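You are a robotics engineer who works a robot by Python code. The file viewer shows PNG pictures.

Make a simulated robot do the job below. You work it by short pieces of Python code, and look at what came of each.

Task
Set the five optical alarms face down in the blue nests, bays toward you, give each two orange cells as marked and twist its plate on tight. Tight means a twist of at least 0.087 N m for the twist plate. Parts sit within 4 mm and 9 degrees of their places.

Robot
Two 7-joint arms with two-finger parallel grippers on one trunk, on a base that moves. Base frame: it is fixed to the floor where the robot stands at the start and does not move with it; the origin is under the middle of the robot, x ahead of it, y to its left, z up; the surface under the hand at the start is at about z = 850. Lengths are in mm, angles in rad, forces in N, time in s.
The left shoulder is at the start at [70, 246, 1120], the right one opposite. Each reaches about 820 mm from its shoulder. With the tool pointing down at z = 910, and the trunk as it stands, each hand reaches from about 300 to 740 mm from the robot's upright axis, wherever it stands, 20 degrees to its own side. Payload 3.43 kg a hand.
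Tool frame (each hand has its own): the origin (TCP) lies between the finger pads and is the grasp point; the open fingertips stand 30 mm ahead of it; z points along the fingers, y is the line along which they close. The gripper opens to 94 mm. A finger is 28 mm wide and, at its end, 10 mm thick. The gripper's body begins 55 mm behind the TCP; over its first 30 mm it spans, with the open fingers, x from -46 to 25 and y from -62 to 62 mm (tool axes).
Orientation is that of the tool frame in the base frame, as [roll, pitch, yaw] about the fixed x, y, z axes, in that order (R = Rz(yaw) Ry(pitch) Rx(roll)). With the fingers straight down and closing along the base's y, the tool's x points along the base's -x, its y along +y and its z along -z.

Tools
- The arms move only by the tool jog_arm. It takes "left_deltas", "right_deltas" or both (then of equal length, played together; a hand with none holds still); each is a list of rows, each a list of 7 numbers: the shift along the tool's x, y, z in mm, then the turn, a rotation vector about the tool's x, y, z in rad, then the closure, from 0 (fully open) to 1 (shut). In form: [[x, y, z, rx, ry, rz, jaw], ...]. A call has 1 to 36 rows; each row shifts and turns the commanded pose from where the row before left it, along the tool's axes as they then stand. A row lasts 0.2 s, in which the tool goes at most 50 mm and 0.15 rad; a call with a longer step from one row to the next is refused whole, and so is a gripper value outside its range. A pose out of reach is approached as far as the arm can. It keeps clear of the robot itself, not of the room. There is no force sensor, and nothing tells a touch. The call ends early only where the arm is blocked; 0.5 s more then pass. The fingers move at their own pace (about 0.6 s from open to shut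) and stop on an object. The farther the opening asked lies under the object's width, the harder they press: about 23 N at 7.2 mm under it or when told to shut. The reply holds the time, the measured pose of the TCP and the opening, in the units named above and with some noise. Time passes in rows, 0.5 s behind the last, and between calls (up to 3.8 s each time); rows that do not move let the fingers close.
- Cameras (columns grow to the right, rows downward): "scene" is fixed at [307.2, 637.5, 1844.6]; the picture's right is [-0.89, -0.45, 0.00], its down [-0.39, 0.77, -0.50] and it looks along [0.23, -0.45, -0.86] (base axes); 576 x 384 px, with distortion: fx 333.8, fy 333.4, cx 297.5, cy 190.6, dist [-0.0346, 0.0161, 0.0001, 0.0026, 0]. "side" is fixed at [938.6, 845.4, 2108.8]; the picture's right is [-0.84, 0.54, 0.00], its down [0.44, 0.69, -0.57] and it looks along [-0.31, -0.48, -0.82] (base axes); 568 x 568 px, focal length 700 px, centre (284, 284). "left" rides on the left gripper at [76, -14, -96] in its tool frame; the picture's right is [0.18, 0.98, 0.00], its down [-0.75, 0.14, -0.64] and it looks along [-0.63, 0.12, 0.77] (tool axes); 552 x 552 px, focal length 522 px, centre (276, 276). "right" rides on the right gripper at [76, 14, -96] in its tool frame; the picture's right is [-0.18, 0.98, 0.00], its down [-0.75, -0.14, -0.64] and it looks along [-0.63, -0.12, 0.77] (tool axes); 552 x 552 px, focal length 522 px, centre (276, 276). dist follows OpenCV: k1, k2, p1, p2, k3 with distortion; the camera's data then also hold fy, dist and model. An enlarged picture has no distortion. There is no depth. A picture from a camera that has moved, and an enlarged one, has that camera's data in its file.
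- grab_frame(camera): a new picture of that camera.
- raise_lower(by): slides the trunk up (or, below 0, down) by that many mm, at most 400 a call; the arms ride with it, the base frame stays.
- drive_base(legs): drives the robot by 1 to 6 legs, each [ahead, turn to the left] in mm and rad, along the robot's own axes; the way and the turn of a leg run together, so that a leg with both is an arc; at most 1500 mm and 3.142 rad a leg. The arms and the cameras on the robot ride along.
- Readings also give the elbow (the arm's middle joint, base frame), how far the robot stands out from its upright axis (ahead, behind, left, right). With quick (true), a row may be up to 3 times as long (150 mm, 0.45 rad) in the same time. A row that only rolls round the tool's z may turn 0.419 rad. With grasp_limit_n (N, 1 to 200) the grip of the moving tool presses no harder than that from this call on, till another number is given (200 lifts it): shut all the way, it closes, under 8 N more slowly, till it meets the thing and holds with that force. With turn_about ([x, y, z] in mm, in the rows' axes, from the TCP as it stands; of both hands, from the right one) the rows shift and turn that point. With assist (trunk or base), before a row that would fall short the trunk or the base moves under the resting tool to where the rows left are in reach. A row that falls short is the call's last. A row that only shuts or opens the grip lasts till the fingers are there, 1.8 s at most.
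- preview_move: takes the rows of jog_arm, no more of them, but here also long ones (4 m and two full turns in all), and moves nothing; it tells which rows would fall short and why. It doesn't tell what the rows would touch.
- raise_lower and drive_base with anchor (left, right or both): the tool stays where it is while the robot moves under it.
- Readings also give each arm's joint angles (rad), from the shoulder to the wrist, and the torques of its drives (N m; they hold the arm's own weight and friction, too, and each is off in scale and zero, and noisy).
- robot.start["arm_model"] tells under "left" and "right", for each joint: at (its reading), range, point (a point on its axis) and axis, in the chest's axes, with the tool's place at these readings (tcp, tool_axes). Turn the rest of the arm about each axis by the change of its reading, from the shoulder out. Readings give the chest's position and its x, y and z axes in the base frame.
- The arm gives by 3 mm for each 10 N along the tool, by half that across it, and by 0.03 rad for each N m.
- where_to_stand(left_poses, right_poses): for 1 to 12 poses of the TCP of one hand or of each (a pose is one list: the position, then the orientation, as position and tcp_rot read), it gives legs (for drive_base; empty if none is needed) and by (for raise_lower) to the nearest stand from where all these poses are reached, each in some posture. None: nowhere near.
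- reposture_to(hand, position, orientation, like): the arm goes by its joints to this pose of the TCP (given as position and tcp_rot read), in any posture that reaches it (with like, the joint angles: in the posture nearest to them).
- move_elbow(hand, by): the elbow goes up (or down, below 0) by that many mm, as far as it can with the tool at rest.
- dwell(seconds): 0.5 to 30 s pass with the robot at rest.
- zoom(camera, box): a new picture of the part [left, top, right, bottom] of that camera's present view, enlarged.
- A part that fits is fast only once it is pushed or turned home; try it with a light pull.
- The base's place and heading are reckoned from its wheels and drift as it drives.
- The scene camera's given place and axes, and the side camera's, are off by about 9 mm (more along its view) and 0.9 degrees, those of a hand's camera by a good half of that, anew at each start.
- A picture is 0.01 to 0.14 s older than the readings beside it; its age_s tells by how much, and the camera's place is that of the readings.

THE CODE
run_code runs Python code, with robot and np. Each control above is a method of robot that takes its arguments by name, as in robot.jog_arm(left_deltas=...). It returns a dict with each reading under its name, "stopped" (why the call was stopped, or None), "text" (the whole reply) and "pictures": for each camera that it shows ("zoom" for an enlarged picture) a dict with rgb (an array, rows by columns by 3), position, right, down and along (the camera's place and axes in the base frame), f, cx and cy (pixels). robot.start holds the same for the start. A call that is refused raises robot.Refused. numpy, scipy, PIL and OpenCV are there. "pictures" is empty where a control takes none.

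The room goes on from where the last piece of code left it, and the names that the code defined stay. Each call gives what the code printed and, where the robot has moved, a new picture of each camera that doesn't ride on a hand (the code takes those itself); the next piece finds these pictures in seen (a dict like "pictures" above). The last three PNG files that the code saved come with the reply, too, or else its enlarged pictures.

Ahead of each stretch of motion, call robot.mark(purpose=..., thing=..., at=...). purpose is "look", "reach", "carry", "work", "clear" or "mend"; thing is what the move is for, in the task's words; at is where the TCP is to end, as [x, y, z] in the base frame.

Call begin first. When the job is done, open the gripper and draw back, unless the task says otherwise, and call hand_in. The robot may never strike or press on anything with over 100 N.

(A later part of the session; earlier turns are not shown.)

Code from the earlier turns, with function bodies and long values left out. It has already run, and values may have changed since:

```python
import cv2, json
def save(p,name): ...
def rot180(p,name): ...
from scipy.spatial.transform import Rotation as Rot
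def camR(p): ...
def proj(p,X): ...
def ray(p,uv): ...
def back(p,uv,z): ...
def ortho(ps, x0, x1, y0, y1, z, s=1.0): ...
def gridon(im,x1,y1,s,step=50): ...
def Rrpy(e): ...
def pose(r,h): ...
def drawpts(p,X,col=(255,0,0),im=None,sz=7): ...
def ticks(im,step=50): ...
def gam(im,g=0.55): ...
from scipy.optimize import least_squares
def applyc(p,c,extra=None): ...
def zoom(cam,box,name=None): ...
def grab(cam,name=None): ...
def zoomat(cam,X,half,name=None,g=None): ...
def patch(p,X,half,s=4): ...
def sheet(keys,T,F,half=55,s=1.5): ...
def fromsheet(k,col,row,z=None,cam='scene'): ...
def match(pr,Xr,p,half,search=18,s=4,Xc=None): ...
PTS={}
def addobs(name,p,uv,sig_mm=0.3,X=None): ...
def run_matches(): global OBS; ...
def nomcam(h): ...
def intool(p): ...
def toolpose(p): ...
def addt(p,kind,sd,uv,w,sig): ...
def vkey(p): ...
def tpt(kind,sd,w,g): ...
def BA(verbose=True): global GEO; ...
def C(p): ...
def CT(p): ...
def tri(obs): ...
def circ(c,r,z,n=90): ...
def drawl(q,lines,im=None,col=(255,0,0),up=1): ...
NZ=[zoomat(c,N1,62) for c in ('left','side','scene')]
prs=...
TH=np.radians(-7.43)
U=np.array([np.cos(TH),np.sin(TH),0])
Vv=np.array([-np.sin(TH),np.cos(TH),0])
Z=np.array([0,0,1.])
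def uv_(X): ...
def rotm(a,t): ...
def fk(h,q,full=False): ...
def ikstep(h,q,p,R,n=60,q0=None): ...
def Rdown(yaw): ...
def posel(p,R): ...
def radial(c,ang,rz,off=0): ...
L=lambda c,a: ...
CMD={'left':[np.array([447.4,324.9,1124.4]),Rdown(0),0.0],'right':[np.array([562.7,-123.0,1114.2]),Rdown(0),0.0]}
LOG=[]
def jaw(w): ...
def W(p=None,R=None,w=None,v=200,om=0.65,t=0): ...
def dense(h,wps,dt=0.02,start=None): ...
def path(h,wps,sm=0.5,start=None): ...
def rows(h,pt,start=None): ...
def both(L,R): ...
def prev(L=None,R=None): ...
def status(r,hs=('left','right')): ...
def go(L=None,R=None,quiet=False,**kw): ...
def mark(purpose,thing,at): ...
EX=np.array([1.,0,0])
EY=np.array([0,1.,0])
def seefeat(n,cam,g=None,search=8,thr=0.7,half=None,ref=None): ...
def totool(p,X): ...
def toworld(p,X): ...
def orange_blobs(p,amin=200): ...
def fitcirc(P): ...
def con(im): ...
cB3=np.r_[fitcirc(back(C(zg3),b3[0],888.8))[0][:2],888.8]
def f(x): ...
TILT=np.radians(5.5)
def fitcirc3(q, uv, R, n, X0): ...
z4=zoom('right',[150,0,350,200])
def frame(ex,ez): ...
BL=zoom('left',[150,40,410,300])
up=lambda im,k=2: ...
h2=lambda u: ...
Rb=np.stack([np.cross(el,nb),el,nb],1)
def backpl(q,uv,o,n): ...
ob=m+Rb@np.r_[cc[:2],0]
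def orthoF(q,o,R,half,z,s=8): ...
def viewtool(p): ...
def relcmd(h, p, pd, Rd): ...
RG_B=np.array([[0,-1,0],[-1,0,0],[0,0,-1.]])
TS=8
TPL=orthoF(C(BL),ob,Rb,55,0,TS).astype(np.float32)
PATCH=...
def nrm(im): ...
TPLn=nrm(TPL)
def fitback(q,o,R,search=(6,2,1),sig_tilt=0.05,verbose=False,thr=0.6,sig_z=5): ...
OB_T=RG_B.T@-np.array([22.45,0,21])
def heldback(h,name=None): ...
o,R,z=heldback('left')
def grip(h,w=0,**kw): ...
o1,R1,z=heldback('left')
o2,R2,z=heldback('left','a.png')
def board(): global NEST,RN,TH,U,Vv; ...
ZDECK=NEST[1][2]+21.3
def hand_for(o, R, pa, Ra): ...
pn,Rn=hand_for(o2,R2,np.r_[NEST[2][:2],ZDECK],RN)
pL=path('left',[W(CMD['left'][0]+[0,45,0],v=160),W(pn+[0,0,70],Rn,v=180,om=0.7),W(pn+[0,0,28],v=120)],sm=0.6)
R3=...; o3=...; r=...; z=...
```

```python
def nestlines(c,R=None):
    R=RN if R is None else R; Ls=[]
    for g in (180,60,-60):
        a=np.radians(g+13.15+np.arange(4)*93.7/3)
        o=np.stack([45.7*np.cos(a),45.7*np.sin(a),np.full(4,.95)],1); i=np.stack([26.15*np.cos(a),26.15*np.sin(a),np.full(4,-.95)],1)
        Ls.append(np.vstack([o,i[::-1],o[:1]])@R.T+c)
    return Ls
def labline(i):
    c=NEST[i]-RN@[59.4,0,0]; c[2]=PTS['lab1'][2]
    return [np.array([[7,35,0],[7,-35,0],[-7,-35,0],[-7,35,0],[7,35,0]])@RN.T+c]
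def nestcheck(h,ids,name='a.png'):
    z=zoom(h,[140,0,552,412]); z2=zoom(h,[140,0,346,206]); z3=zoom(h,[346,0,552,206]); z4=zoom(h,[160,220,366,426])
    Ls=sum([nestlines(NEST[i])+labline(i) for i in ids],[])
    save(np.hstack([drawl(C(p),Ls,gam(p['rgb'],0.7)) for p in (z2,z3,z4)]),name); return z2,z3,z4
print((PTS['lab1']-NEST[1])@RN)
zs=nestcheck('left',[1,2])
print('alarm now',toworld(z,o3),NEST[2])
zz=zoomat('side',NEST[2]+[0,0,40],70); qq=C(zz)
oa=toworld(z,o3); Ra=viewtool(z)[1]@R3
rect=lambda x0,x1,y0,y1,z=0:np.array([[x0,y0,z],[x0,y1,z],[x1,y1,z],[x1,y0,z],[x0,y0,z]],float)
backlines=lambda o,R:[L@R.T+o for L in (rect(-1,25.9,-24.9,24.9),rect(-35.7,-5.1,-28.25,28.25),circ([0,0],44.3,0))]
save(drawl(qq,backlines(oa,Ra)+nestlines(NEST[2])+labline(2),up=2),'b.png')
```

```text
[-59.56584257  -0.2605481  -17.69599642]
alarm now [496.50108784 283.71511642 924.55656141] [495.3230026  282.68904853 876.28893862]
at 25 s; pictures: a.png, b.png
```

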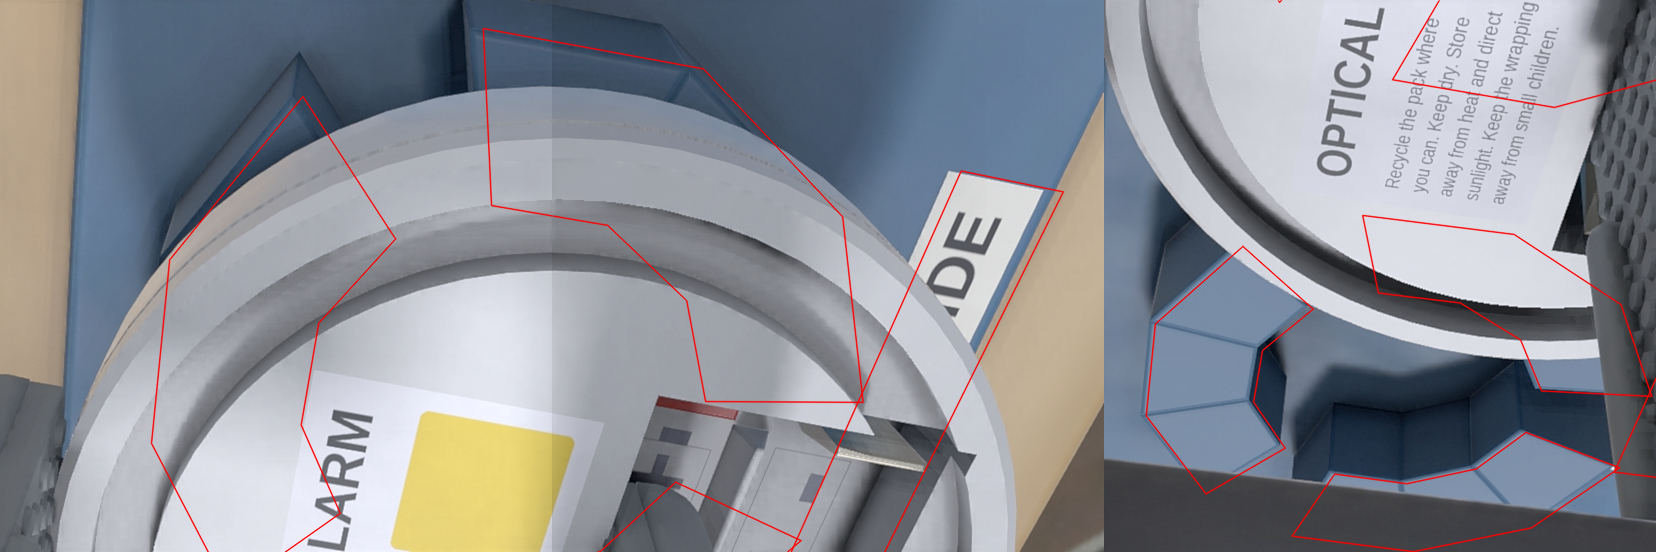

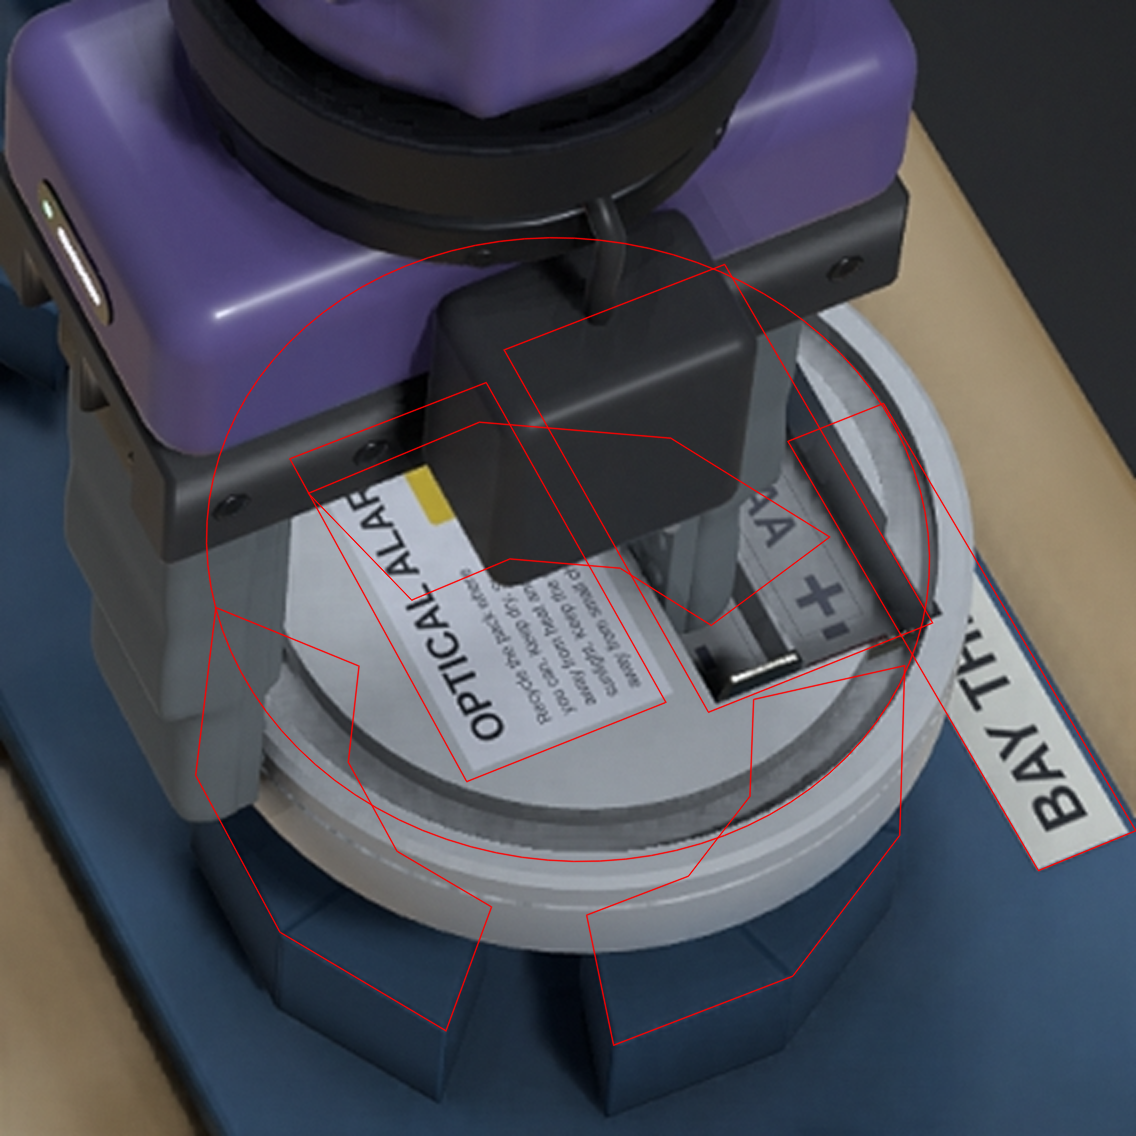

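```python
pt=pn+[0.3,-0.6,0.2]
r=go(path('left',[W(pt+[0,0,16],v=70),W(pt,v=35)],sm=0.3)); print(r['left_joint torques'],LOG[-2][1]['left_joint torques'])
o4,R4,z=heldback('left'); print(o4,toworld(z,o4),toolpose(z)[0])
zoomat('side',NEST[2]+[0,0,20],70,'a.png'); zoomat('scene',NEST[2]+[0,0,20],70,'b.png')
```

```text
left [516.2 278.5 918.4] err [-0.7 -0.2  0.3] [-0.003  0.003 -0.002] w 53.4 q [ 2.46 -0.18 -0.23  1.75  0.66 -0.92  1.31]
t 25.8 chest [-0.1, 0.2, 1120.3] stopped None
[13.78, 0.5, -2.57, -6.28, -0.05, 0.05, 0.11] [15.04, 0.27, -2.21, -6.63, 0.06, -0.05, 0.09]
fitback n 16 res 0.02 shift [0.86 0.38 1.03] [ 0.03  0.21 -0.08]
[-0.37545683 21.58732769 19.97409126] [495.93433093 282.69998825 898.24858795] [517.1816632  279.64382228 918.35651493]
at 26 s; pictures: scene, side, a.png, b.png
```

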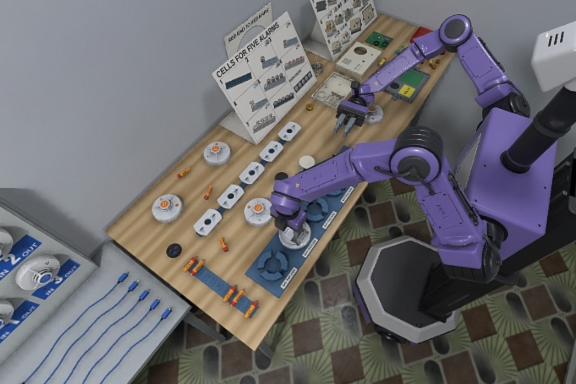

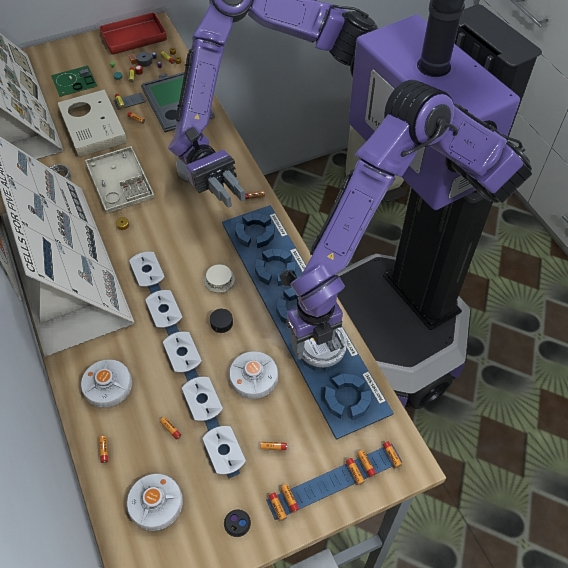

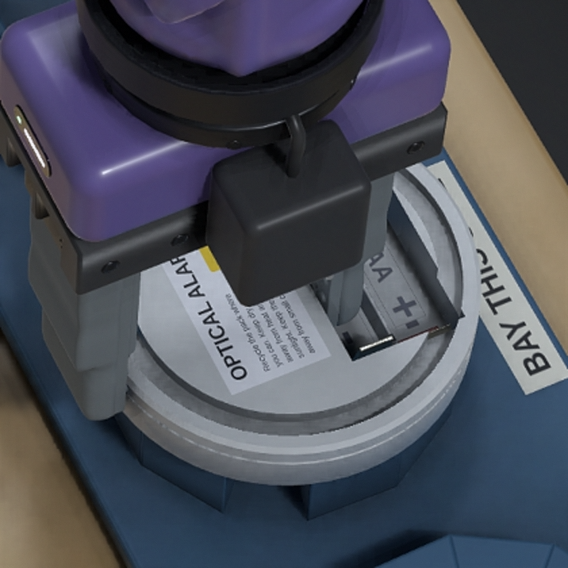

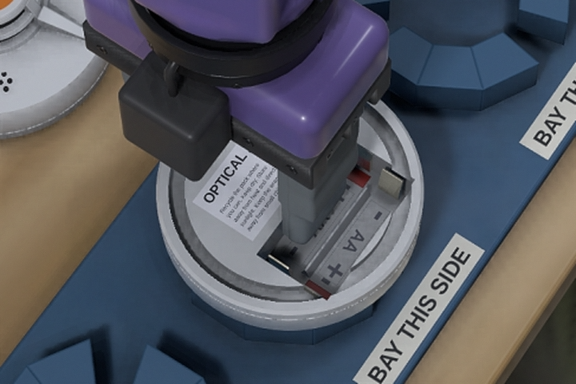

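```python
mark('clear','optical alarm',pt+[0,0,50])
r=grip('left',66)
o5,R5,z=heldback('left','a.png'); print(o5,o5-o4,toworld(z,o5),np.degrees(Rot.from_matrix(RN.T@viewtool(z)[1]@R5).as_rotvec()))
print(r['left_joint torques'])
```

```text
left [515.8 278.  917.4] err [-1.1 -0.7 -0.7] [-0.001  0.001 -0.003] w 66.2 q [ 2.46 -0.19 -0.23  1.75  0.66 -0.92  1.31]
t 26.4 chest [-0.1, 0.2, 1120.3] stopped None
fitback n 17 res 0.017 shift [1.42 0.39 1.81] [ 0.07  0.09 -0.15]
[-0.38617368 21.03387551 19.19300632] [-0.01071685 -0.55345219 -0.78108494] [497.48773912 282.02240798 897.39691453] [-0.15922017 -0.07367641 -0.26172127]
[13.85, 0.82, -2.32, -6.38, 0.06, -0.07, 0.14]
at 26 s; pictures: scene, side, a.png
```

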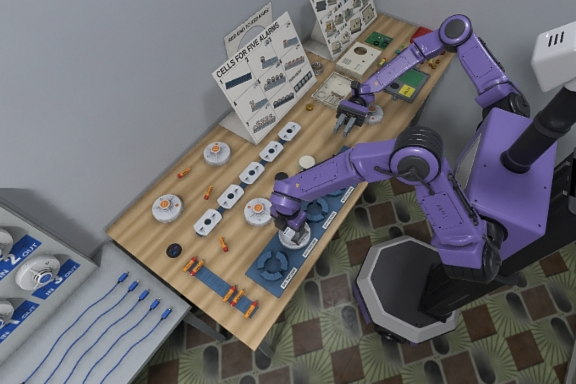

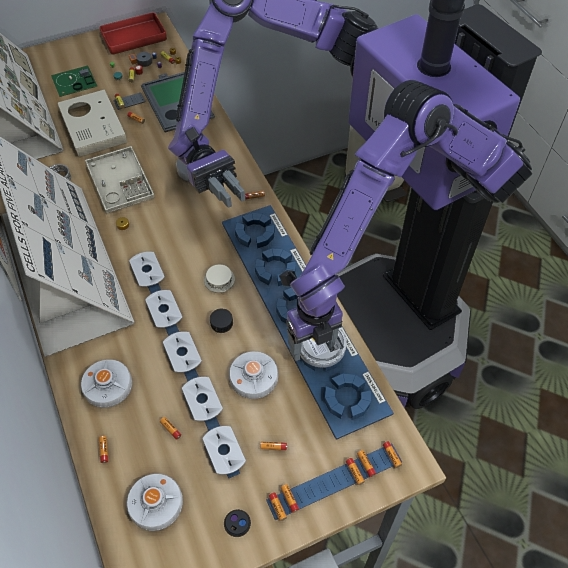

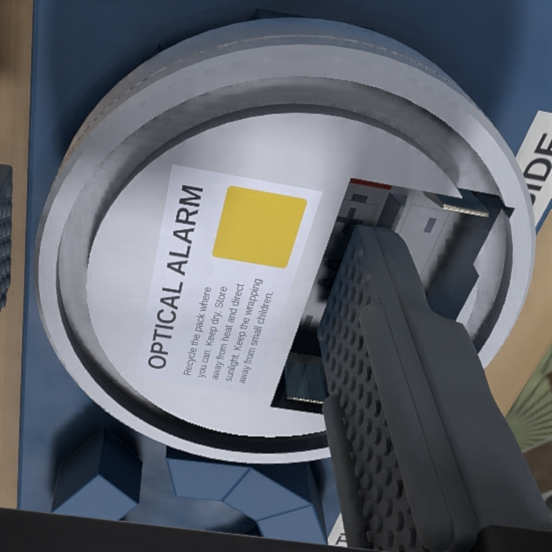

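```python
def ribpose(cap,ang,press=0.7):
    e=np.array([np.cos(ang),np.sin(ang),0]); R=Rdown(ang)@rotm(EY,TILT)
    return np.array(cap)+39*e-(18.2+press)*Z-30*R[:,2],R
cA=PTS['capA']; aA=np.arctan2(*(cA-PTS['dotA'])[[1,0]]); angA=aA-2*np.pi/3+2*np.pi; print(np.degrees(angA))
pg,Rg=ribpose(cA,angA); p0=CMD['left'][0]; pu=pg-Rg[:,2]*45
pL=path('left',[W(p0+[0,0,38],v=110),W(0.6*(p0+[0,0,38])+0.4*pu,v=180),W(pu,Rg,22,v=160),W(pg-Rg[:,2]*12,v=100),W(pg,v=45)],sm=0.4)
RL=13.53
def ribcheck(h,cap,ang):
    z=zoom(h,[150,0,400,250] if h=='right' else [190,0,440,250]); b=orange_blobs(z)[0]; b=b[b[:,1]>3]
    q=C(z); c,e=fitcirc3(q,b,RL,Z,cap); ct=totool(z,c)
    c2=np.r_[fitcirc(back(q,b,cap[2]))[0][:2],cap[2]]
    print('cap in tool',np.round(ct,1),'(ideal 37.1,0,15.6); by height',np.round(totool(z,c2),1),'world',np.round(c,1))
    return z,ct
if prev(pL).startswith('every'):
    mark('reach','optical alarm',pg)
    r=go(pL); print(r['left_joint torques'])
    z,ct=ribcheck('left',cA,angA); grab('left','a.png')
    print(totool(z4,fitcirc3(C(z4),orange_blobs(z4)[0],RL,Z,cB3)[0]))
    zn=zoomat('side',np.r_[NEST[2][:2],898],62,'b.png')
```

```text
67.36782328397794
rows 12 every row is in reach
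left [656.4 293.8 900.4] err [ 0.5  0.6 -0.2] [-0.002  0.005  0.004] w 21.8 q [ 1.95  0.04 -0.18  0.81  0.67 -1.43  1.39]
t 29.2 chest [0.1, 0.3, 1120.3] stopped None
[19.91, 0.31, -0.8, -7.48, -0.05, -0.11, 0.12]
cap in tool [40.1 -0.1 15.4] (ideal 37.1,0,15.6); by height [40.1 -0.1 15.3] world [640.7 254.4 889.5]
[41.1179478   0.43521831 14.7659855 ]
at 29 s; pictures: scene, side, a.png, b.png
```

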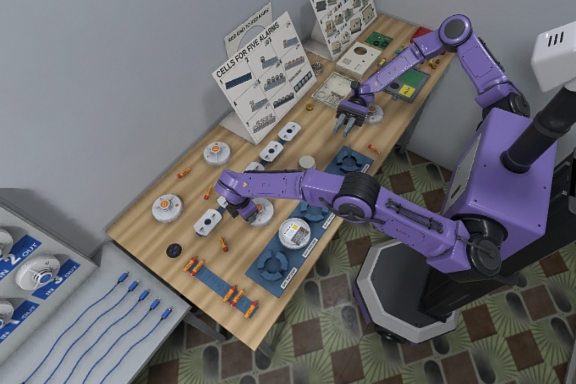

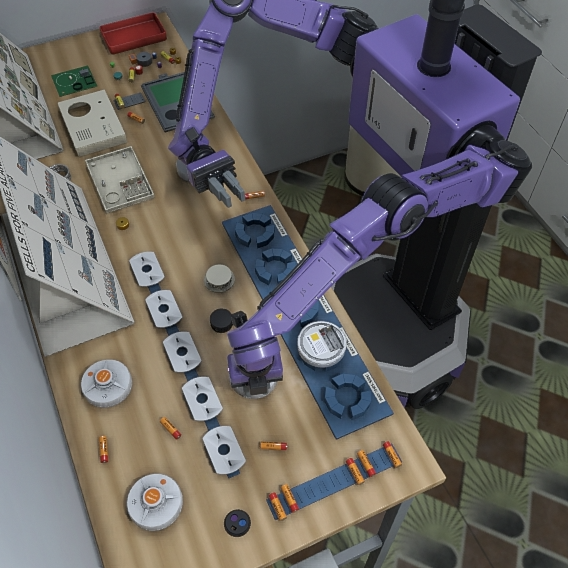

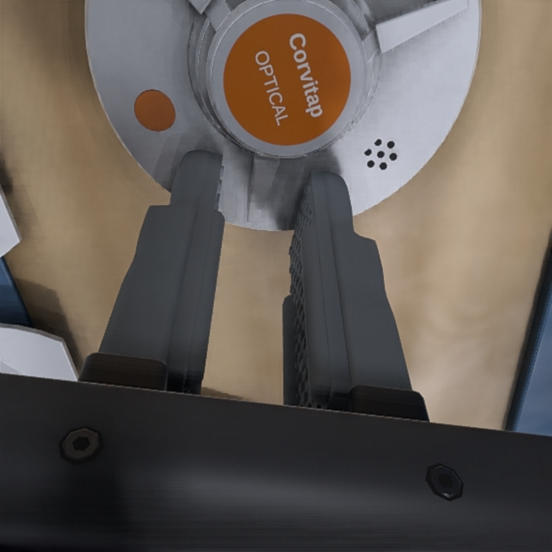

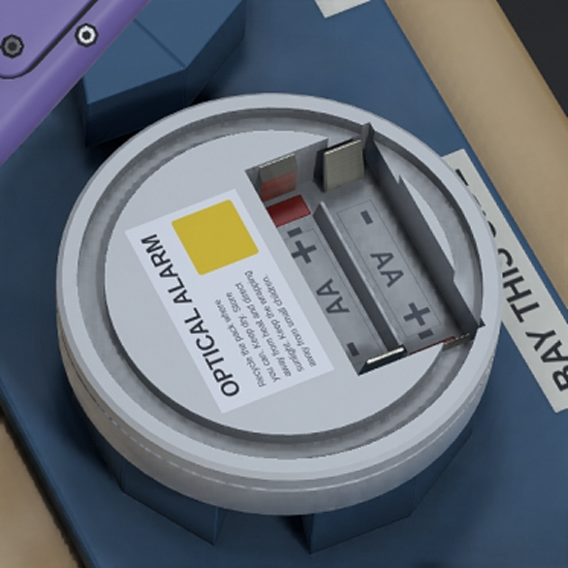

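```python
r=grip('left'); assert 3.5<r['left_grip_width']<6
za=zoom('left',[100,0,500,400]); z,ctA=ribcheck('left',cA,angA)
H=np.array([500,30,1060.])
def alarm_in_tool(ct,k):
    # back frame in the giver's tool frame; k: angle of the top rib (bay) from the pinched rib, face up
    Rw=Rdown(0)@rotm(EY,TILT)          # pinched rib along world +x
    bay=np.array([np.cos(k),np.sin(k),0]); Rbk=frame(-bay,-Z)
    return ct+Rw.T@(-39.0*Z),Rw.T@Rbk
oT,RT=alarm_in_tool(ctA,2*np.pi/3)
RgH=rotm(EX,-np.pi/2)@Rdown(np.pi/2)@rotm(EY,TILT); pgH=H-RgH@oT; RbH=RgH@RT; print(pgH,np.round(RbH,2))
mark('carry','optical alarm',pgH)
r=go(path('left',[W(pg+[0,0,25],v=70)],sm=0.3))
zb2=zoom('left',[100,0,500,400]); save(np.hstack([za['rgb'],zb2['rgb']]),'a.png')
```

```text
left [656.3 293.7 900.6] err [ 0.4  0.5 -0. ] [-0.003  0.004  0.005] w 4.9 q [ 1.95  0.04 -0.18  0.81  0.67 -1.43  1.39]
t 29.8 chest [-0.1, 0.2, 1120.3] stopped None
cap in tool [40.9  0.7 15.7] (ideal 37.1,0,15.6); by height [41.   0.7 15.5] world [639.6 253.9 889.5]
[ 500.72893082   80.65988784 1017.77768197] [[ 0.87  0.5  -0.  ]
 [ 0.   -0.   -1.  ]
 [-0.5   0.87 -0.  ]]
left [656.5 292.4 924. ] err [ 0.6 -0.8 -1.6] [-0.002  0.005  0.004] w 4.9 q [ 1.99  0.04 -0.18  0.82  0.67 -1.48  1.41]
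t 31.0 chest [0.1, 0.3, 1120.3] stopped None
at 31 s; pictures: scene, side, a.png
```

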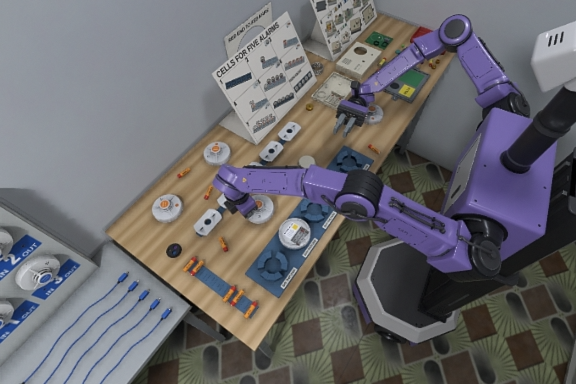

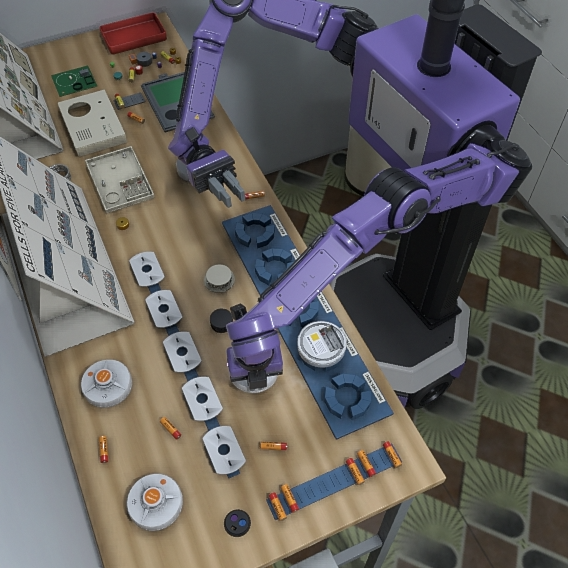

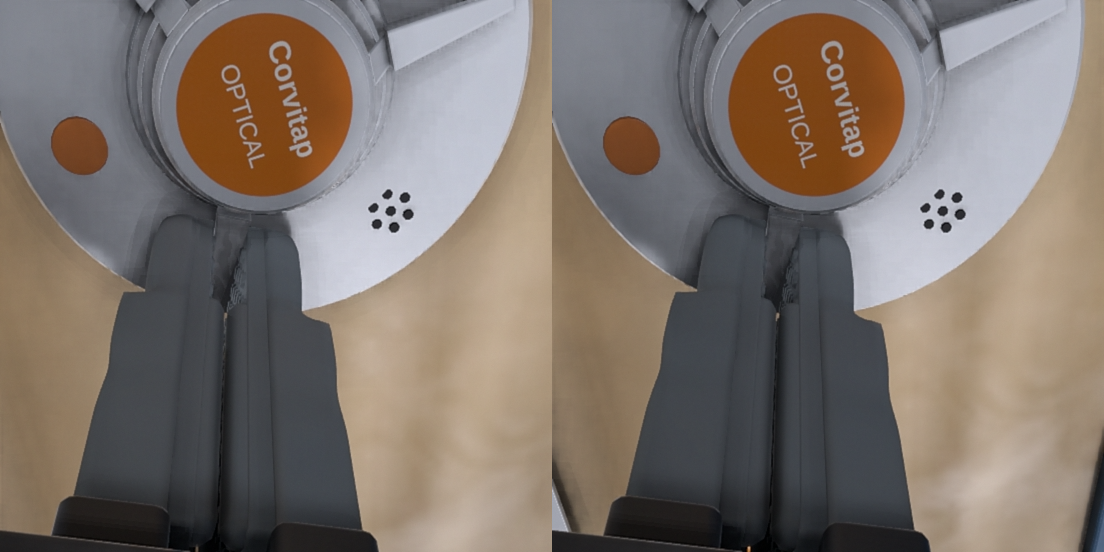

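```python
RGB={'left':RG_B,'right':np.array([[0,1,0],[1,0,0],[0,0,-1.]])}
GP=np.array([22.45,0,21.0])
def heldback(h,name=None,back_off=0,RG=None):
    RG=RGB[h] if RG is None else RG
    z=zoom(h,[60,0,492,432],name); o,R=fitback(CT(z),RG.T@-(GP+[0,0,back_off]),RG.T,verbose=True); return o,R,z
pr_=H+RbH@(GP+[0,0,45]); Rr_=RbH@RGB['right']; print(pr_,CMD['right'][0])
pL=path('left',[W(CMD['left'][0]+[-15,-15,45],v=150),W(pgH,RgH,v=170,om=0.6)],sm=0.6)
pR=path('right',[W(pr_,Rr_,67,t=2.2)],sm=0.6)
if prev(pL,pR).startswith('every'):
    r=go(pL,pR)
    o,R,z=heldback('right','a.png',45); print(o)
```

```text
[ 519.44227031  -36.         1048.775     ] [ 500.20151922  -75.79282893 1012.14141787]
rows 19 every row is in reach
left [ 500.1   80.9 1017.8] err [-0.6  0.2  0. ] [ 0.001 -0.    -0.001] w 4.9 q [ 2.13  0.6   0.43  1.74  1.45 -1.42  1.04]
right [ 519.5  -35.7 1048.3] err [ 0.1  0.3 -0.5] [ 0.002 -0.001  0.002] w 66.8 q [ 2.16  0.55  0.55  1.71  1.35 -1.22  1.63]
t 35.4 chest [0.1, 0.4, 1120.6] stopped None
fitback n 16 res 0.02 shift [-0.35 -1.25  0.2 ] [0.7  0.18 1.79]
[ -1.245962   -22.80281739  65.80185162]
at 35 s; pictures: scene, side, a.png
```

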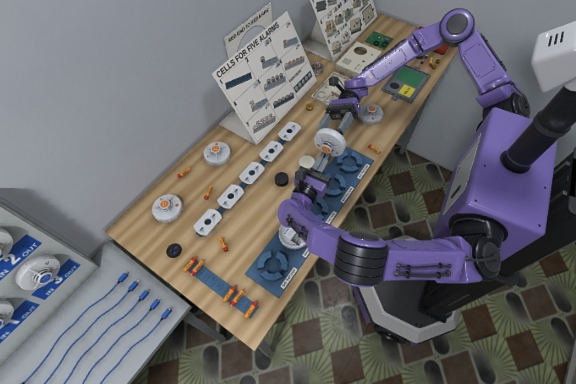

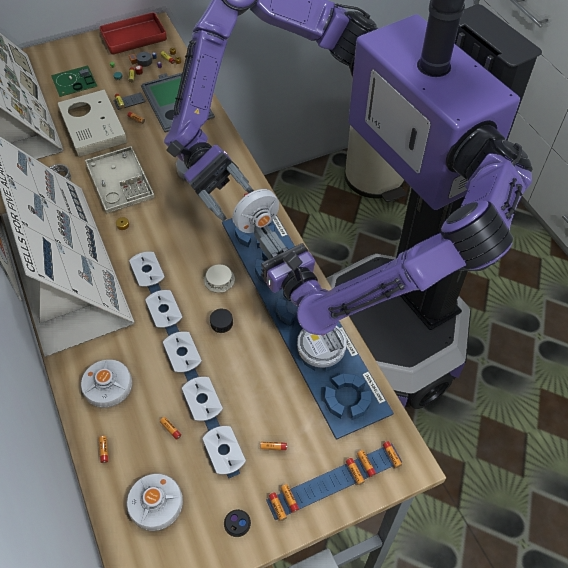

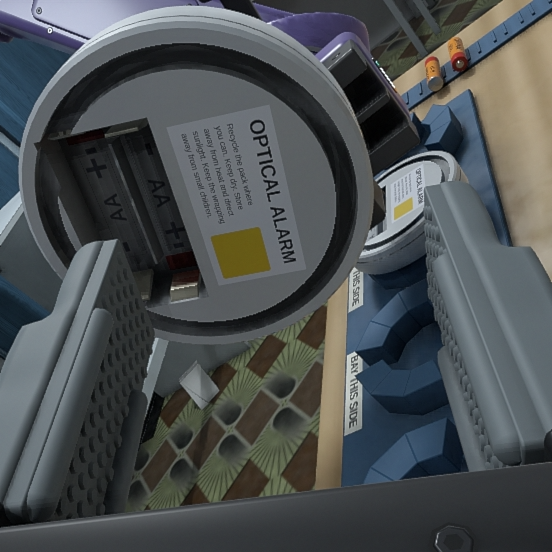

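```python
def G(h,pt,**kw): return go(**{('L' if h=='left' else 'R'):pt},**kw)
def PV(h,pt): return prev(**{('L' if h=='left' else 'R'):pt}).startswith('every')
OTHER={'left':'right','right':'left'}
def receive(h,o,R,RG=None):
    RG=RGB[h] if RG is None else RG
    p0,R0,_=CMD[h]; pl=p0+R0@(o+R@(GP+[-0.4,0,0.3])); Rl=R0@R@RG
    pt=path(h,[W(pl-Rl[:,2]*18,Rl,67,v=100),W(pl,v=55)],sm=0.3)
    assert PV(h,pt)
    mark('reach','optical alarm',pl); G(h,pt)
    o,R,z=heldback(h,RG=RG); d=R.T@(-o)-GP; print('grip point error',np.round(d,2))
    assert abs(d[0])<1.5 and abs(d[2])<2 and abs(d[1])<4
    r=grip(h); assert 51.5<r[h+'_grip_width']<55.5
    g=OTHER[h]; pb=CMD[g][0]-50*CMD[g][1][:,2]
    mark('clear','optical alarm',pb)
    G(g,[[CMD[g][0],CMD[g][1],jaw(20)]]*2+path(g,[W(pb,w=22,v=130)],sm=0.3,start=[CMD[g][0],CMD[g][1],jaw(20)]))
    return heldback(h,'a.png',RG=RG)
o2,R2,z=receive('right',o,R); print(o2)
```

```text
rows 5 every row is in reach
right [ 518.3    8.5 1049.1] err [-0.1 -0.1  0.7] [0.004 0.003 0.006] w 66.8 q [ 2.11  0.47  0.63  1.69  1.4  -1.14  1.54]
t 36.8 chest [0.1, 0.4, 1120.6] stopped None
fitback n 17 res 0.015 shift [ 0.61 -0.83 -0.7 ] [-0.06 -0.29  0.32]
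grip point error [-0.5   0.69  0.59]
right [ 518.4    8.7 1049.2] err [-0.   0.1  0.8] [0.001 0.001 0.008] w 53.1 q [ 2.12  0.46  0.62  1.69  1.41 -1.15  1.54]
t 37.9 chest [0.3, -0.2, 1121.1] stopped None
left [ 501.5  130.4 1012.1] err [ 0.8 -0.  -0.9] [0.    0.002 0.   ] w 22.0 q [ 2.16  0.68  0.35  1.71  1.4  -1.52  1.12]
t 40.1 chest [0.1, 0.4, 1120.2] stopped None
fitback n 17 res 0.017 shift [ 0.77 -1.04 -0.67] [ 0.07 -0.05  0.3 ]
[ -1.03555501 -21.67692089  21.66536709]
at 40 s; pictures: scene, side, a.png
```

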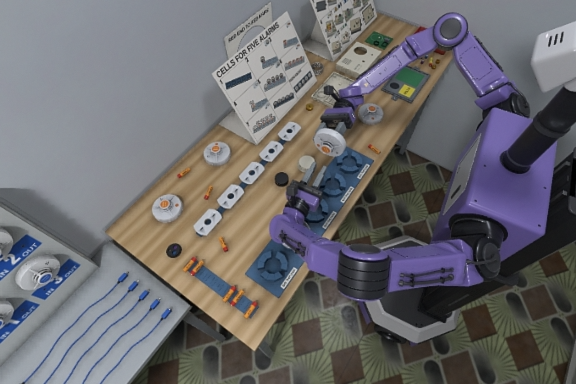

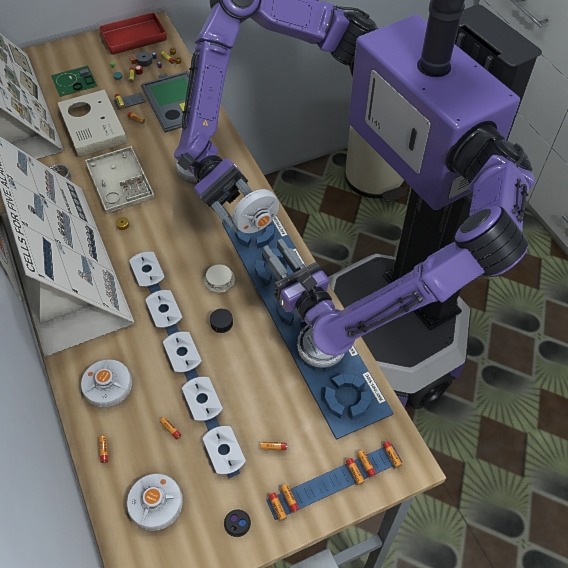

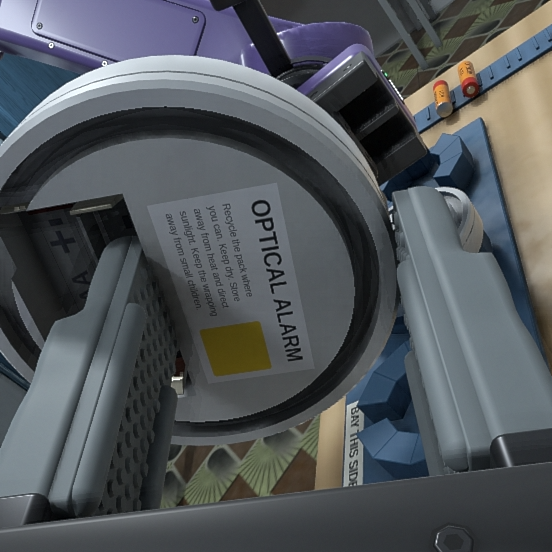

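```python
ZDECK=897.8
def carry_to_nest(h,o,R,i,via=None):
    pn,Rn=hand_for(o,R,np.r_[NEST[i][:2],ZDECK],RN); p0,R0,_=CMD[h]
    pt=path(h,[W(p0-25*R0[:,2],v=130)]+(via or [])+[W(pn+[0,0,75],Rn,v=180,om=0.7),W(pn+[0,0,27],v=120)],sm=0.6)
    assert PV(h,pt); mark('carry','optical alarm',pn); G(h,pt); return pn,Rn
pn,Rn=carry_to_nest('right',o2,R2,5)
o3,R3,z=heldback('right'); print(o3,'alarm now',toworld(z,o3),NEST[5])
def nestcheck(h,ids,o,R,z):
    zz=zoom(h,[30,0,442,412] if h=='right' else [110,0,522,412]); Ls=sum([nestlines(NEST[i])+labline(i) for i in ids],[])
    save(drawl(C(zz),Ls,up(gam(zz['rgb'],0.7)),up=2),'a.png')
    oa=toworld(z,o); Ra=viewtool(z)[1]@R; out=[]
    for c in ('side','scene'):
        s=zoomat(c,NEST[ids[0]]+[0,0,35],62); im=drawl(C(s),backlines(oa,Ra)+nestlines(NEST[ids[0]])+labline(ids[0]),up(s['rgb']),up=2); save(im,c+'.png')
    return zz
zz=nestcheck('right',[5,4],o3,R3,z)
```

```text
rows 18 every row is in reach
right [472.7 -60.1 946.4] err [ 0.4  0.8 -0. ] [0.003 0.001 0.001] w 53.1 q [ 2.62 -0.25  0.35  1.77  0.3  -0.94  2.35]
t 44.2 chest [0.1, 0.2, 1120.4] stopped None
fitback n 17 res 0.016 shift [ 0.79 -0.93 -0.57] [ 0.23 -0.18  0.18]
[ -0.93052826 -21.65611018  21.57010211] alarm now [449.8211782  -58.21237024 925.42936332] [450.66450459 -59.02532939 876.28893862]
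at 44 s; pictures: scene, side, a.png, side.png, scene.png
```

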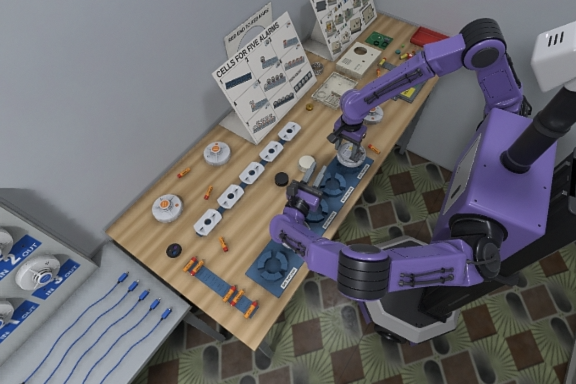

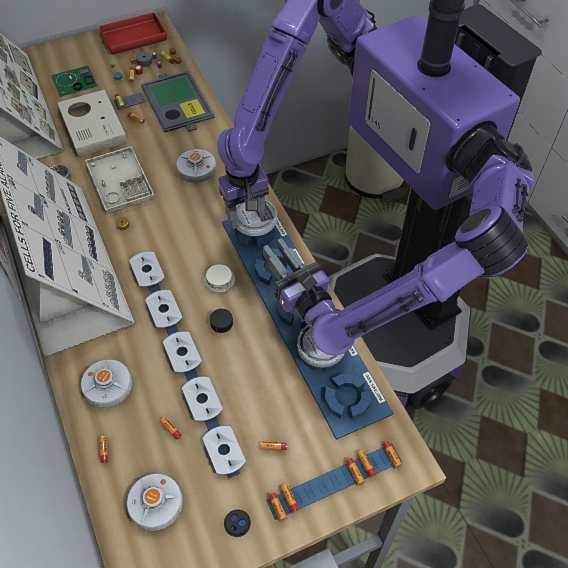

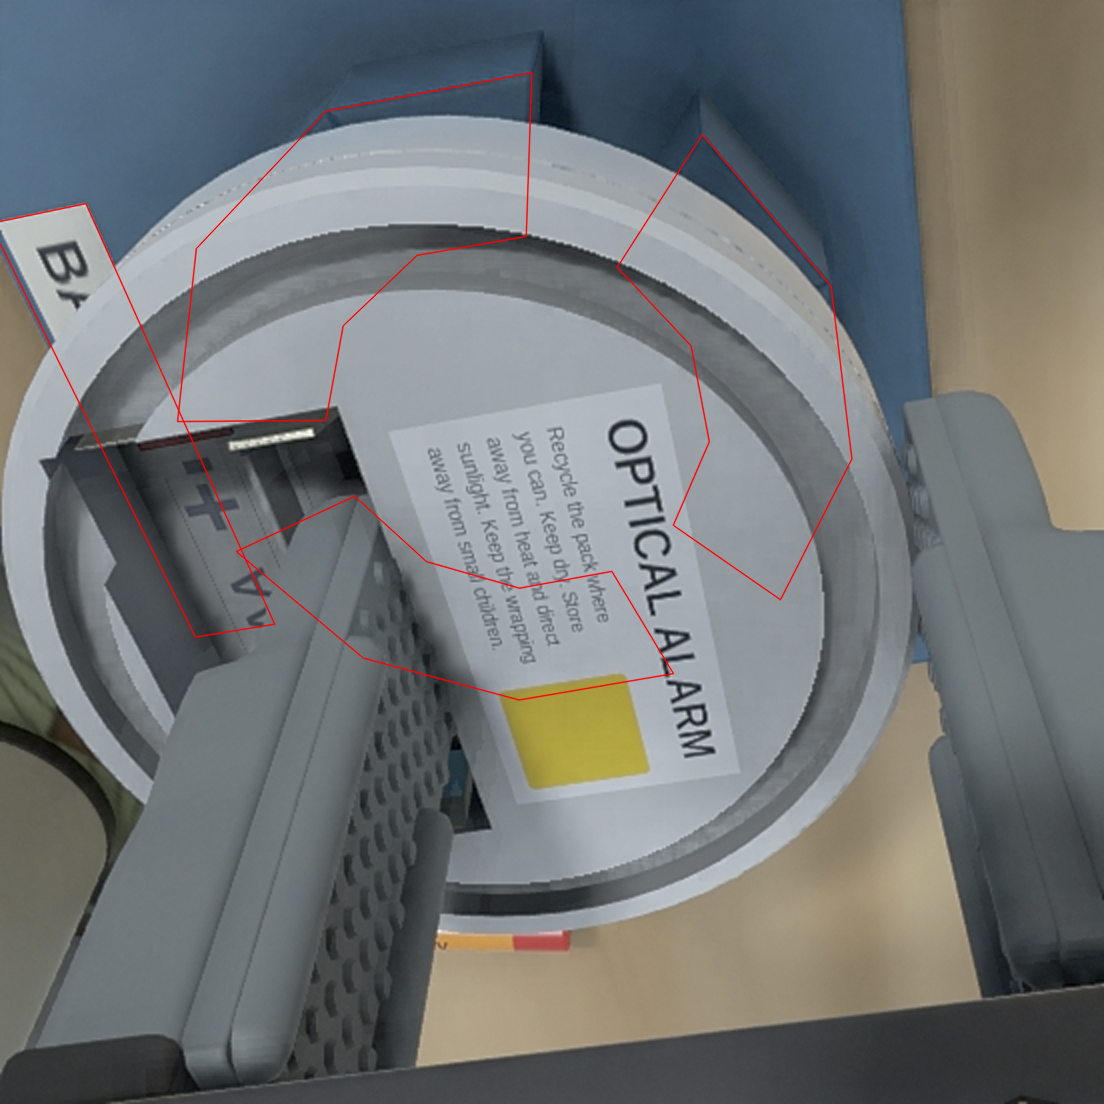

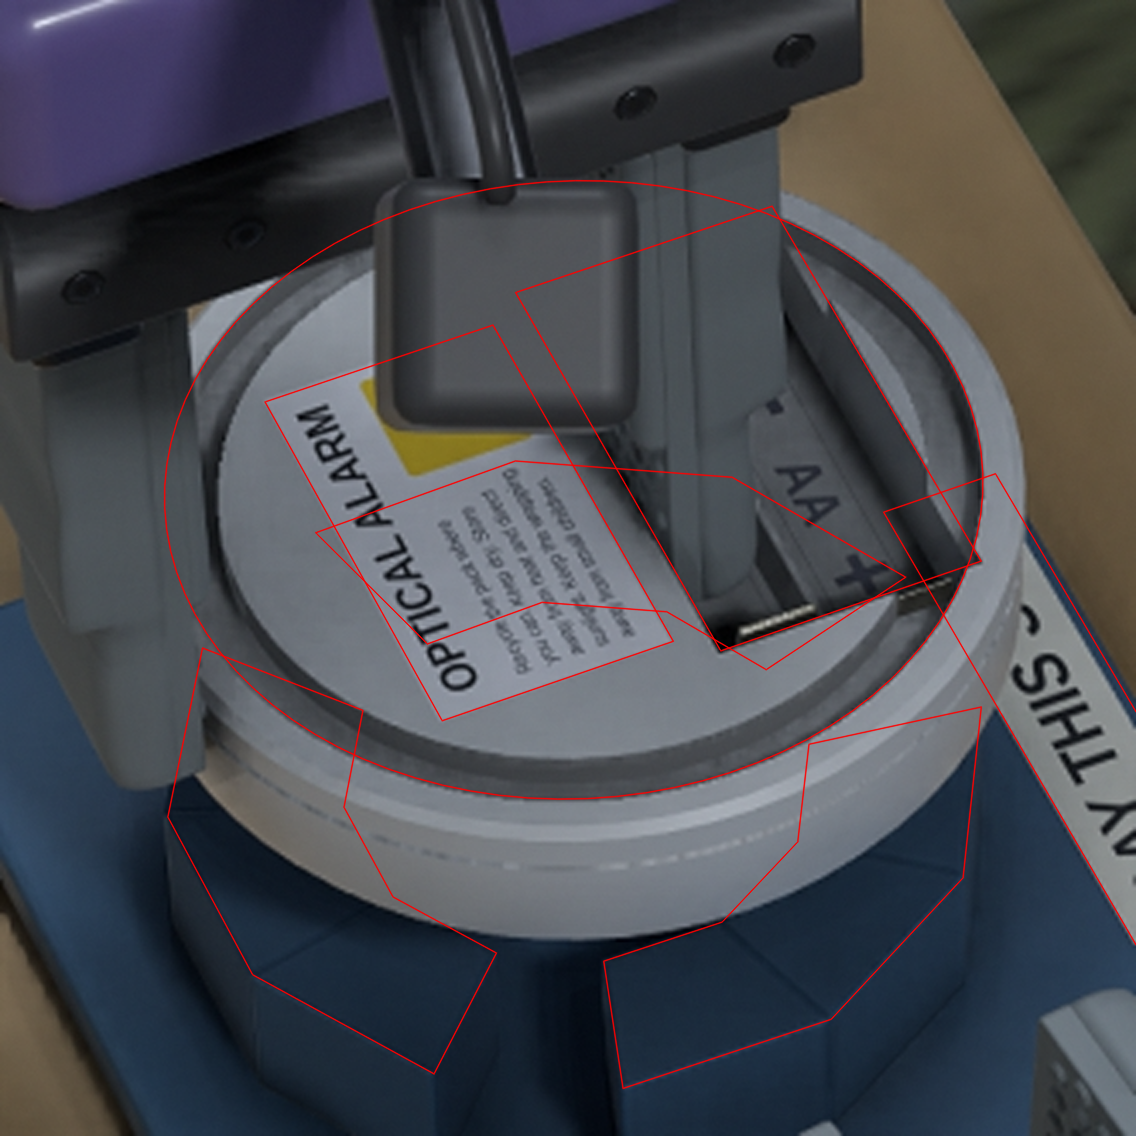

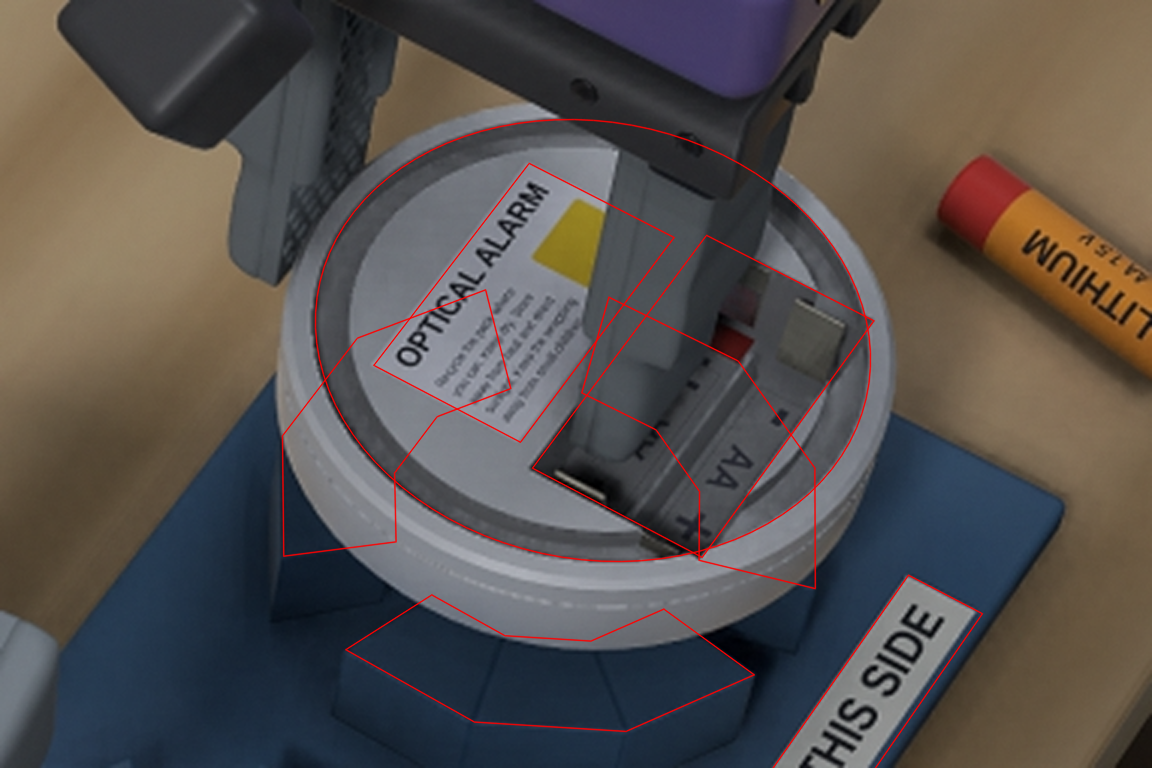

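```python
def lower_in(h,i,o,z,corr=np.zeros(3),press=0.8):
    oa=toworld(z,o)+corr; pt=CMD[h][0]+np.r_[NEST[i][:2],ZDECK-press]-oa
    G(h,path(h,[W(pt+[0,0,15],v=70),W(pt,v=35)],sm=0.3))
    o4,R4,z4_=heldback(h); a=toworld(z4_,o4); print('seated',np.round(a-np.r_[NEST[i][:2],ZDECK],1),'slip',np.round(o4-o,2))
    assert a[2]<ZDECK+2
    mark('clear','optical alarm',pt+[0,0,40]); grip(h,66)
    o5,R5,z5=heldback(h); print('after',np.round(o5-o4,2),np.round(toworld(z5,o5),1),np.round(np.degrees(Rot.from_matrix(RN.T@viewtool(z5)[1]@R5).as_rotvec()),2))
lower_in('right',5,o3,z)
def findalarm(c0,cams=('side','scene')):
    out=[]
    for c in cams:
        zc=zoomat(c,np.array(c0)-[0,0,8],62); b=orange_blobs(zc,100); q=C(zc)
        cs=[(fitcirc(back(q,x,889.6)),fitcirc(back(q,x,871.9))) for x in b if len(x)>20]
        cap=[a[0][:2] for a,_ in cs if abs(a[0][2]-13.4)<0.8]; dot=[d[0][:2] for _,d in cs if abs(d[0][2]-5.1)<0.6]
        if cap and dot: ang=np.arctan2(*(cap[0]-dot[0])[::-1]); print(c,np.round(cap[0],1),np.round(dot[0],1),np.round(np.degrees(ang),1),np.round(np.linalg.norm(cap[0]-dot[0]),1)); out.append(np.r_[cap[0],dot[0]])
    m=np.mean(out,0); return np.r_[m[:2],889.6],np.arctan2(*(m[:2]-m[2:])[::-1])
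cC,aC=findalarm([468,-309,889.6]); cD,aD=findalarm(PTS['capD']); cE,aE=findalarm(PTS['capE'])
```

```text
right [472.8 -61.6 919.6] err [-0.4  0.1  1.6] [0.003 0.    0.001] w 53.1 q [ 2.55 -0.24  0.36  1.77  0.21 -0.87  2.38]
t 45.7 chest [-0.2, 0.4, 1120.4] stopped None
fitback n 17 res 0.016 shift [ 0.8  -0.93 -0.56] [ 0.23 -0.17  0.19]
seated [ 1.  -0.5  0.9] slip [ 0.    0.   -0.01]
right [472.9 -61.5 919.4] err [-0.3  0.2  1.4] [0.001 0.    0.001] w 66.1 q [ 2.55 -0.24  0.36  1.77  0.21 -0.87  2.38]
t 46.2 chest [-0.0, 0.4, 1120.4] stopped None
fitback n 17 res 0.017 shift [ 0.65 -1.02 -0.46] [ 0.15 -0.35  0.19]
after [-0.09 -0.14 -0.1 ] [451.6 -59.5 898.6] [ 0.16 -0.2  -0.08]
side [ 465.6 -320. ] [ 447.4 -290.5] -58.4 34.6
side [897.1 117.4] [916.6  88.7] 124.1 34.8
scene [897.  117.4] [916.6  88.8] 124.3 34.7
side [919.5 381. ] [891.3 361.1] 35.3 34.5
scene [919.4 381. ] [891.1 361. ] 35.2 34.6
at 46 s; pictures: scene, side, 355_zoom.png, 357_zoom.png, 359_zoom.png
```

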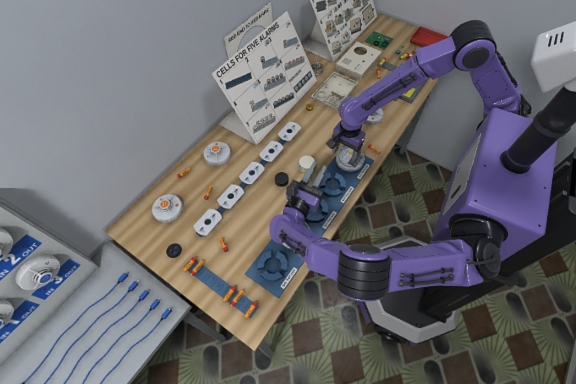

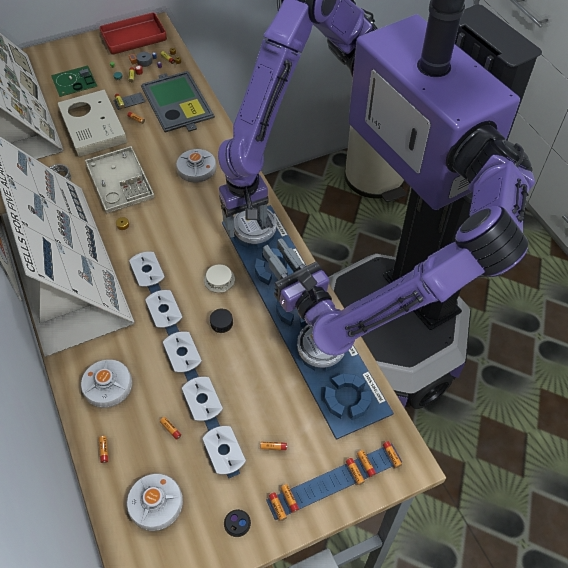

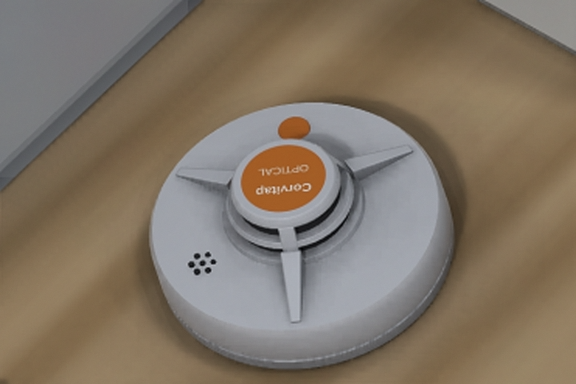

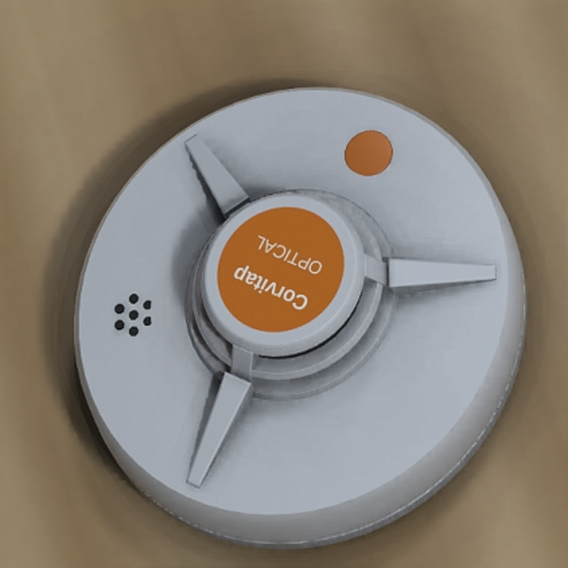

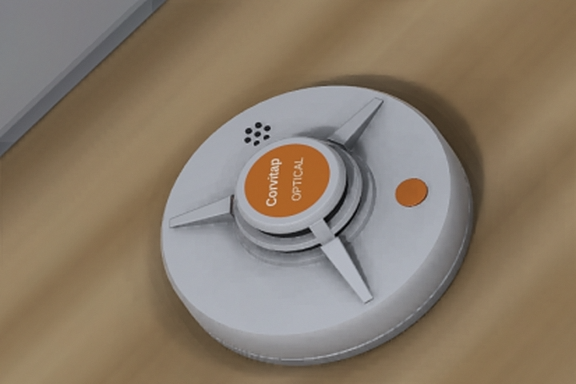

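```python
def goto_rib(h,cap,ang,press,rise=38,via=None):
    pg,Rg=ribpose(cap,ang,press); p0=CMD[h][0]; pu=pg-Rg[:,2]*45; p1=p0+[0,0,rise]
    dvec=pu-p1; p2=p1+dvec*min(0.4,50/np.linalg.norm(dvec))
    pt=path(h,[W(p1,v=110),W(p2,v=200)]+(via or [])+[W(pu,Rg,22,v=200),W(pg-Rg[:,2]*12,v=100),W(pg,v=45)],sm=0.4)
    assert PV(h,pt); mark('reach','optical alarm',pg); r=G(h,pt)
    z,ct=ribcheck(h,cap,ang); grab(h,'a.png'); return ct
ct=goto_rib('right',cC,aC,1.5)
```

```text
rows 15 every row is in reach
right [ 487.5 -356.3  900.9] err [-0.  -0.6  1.1] [ 0.002 -0.001 -0.003] w 22.9 q [ 2.52  0.55  0.03  1.75 -0.26 -0.99  1.36]
t 49.5 chest [-0.2, 0.3, 1120.1] stopped None
cap in tool [39.9  0.4 15.3] (ideal 37.1,0,15.6); by height [39.4  0.2 16.9] world [ 466.8 -319.3  891.2]
at 50 s; pictures: scene, side, a.png
```

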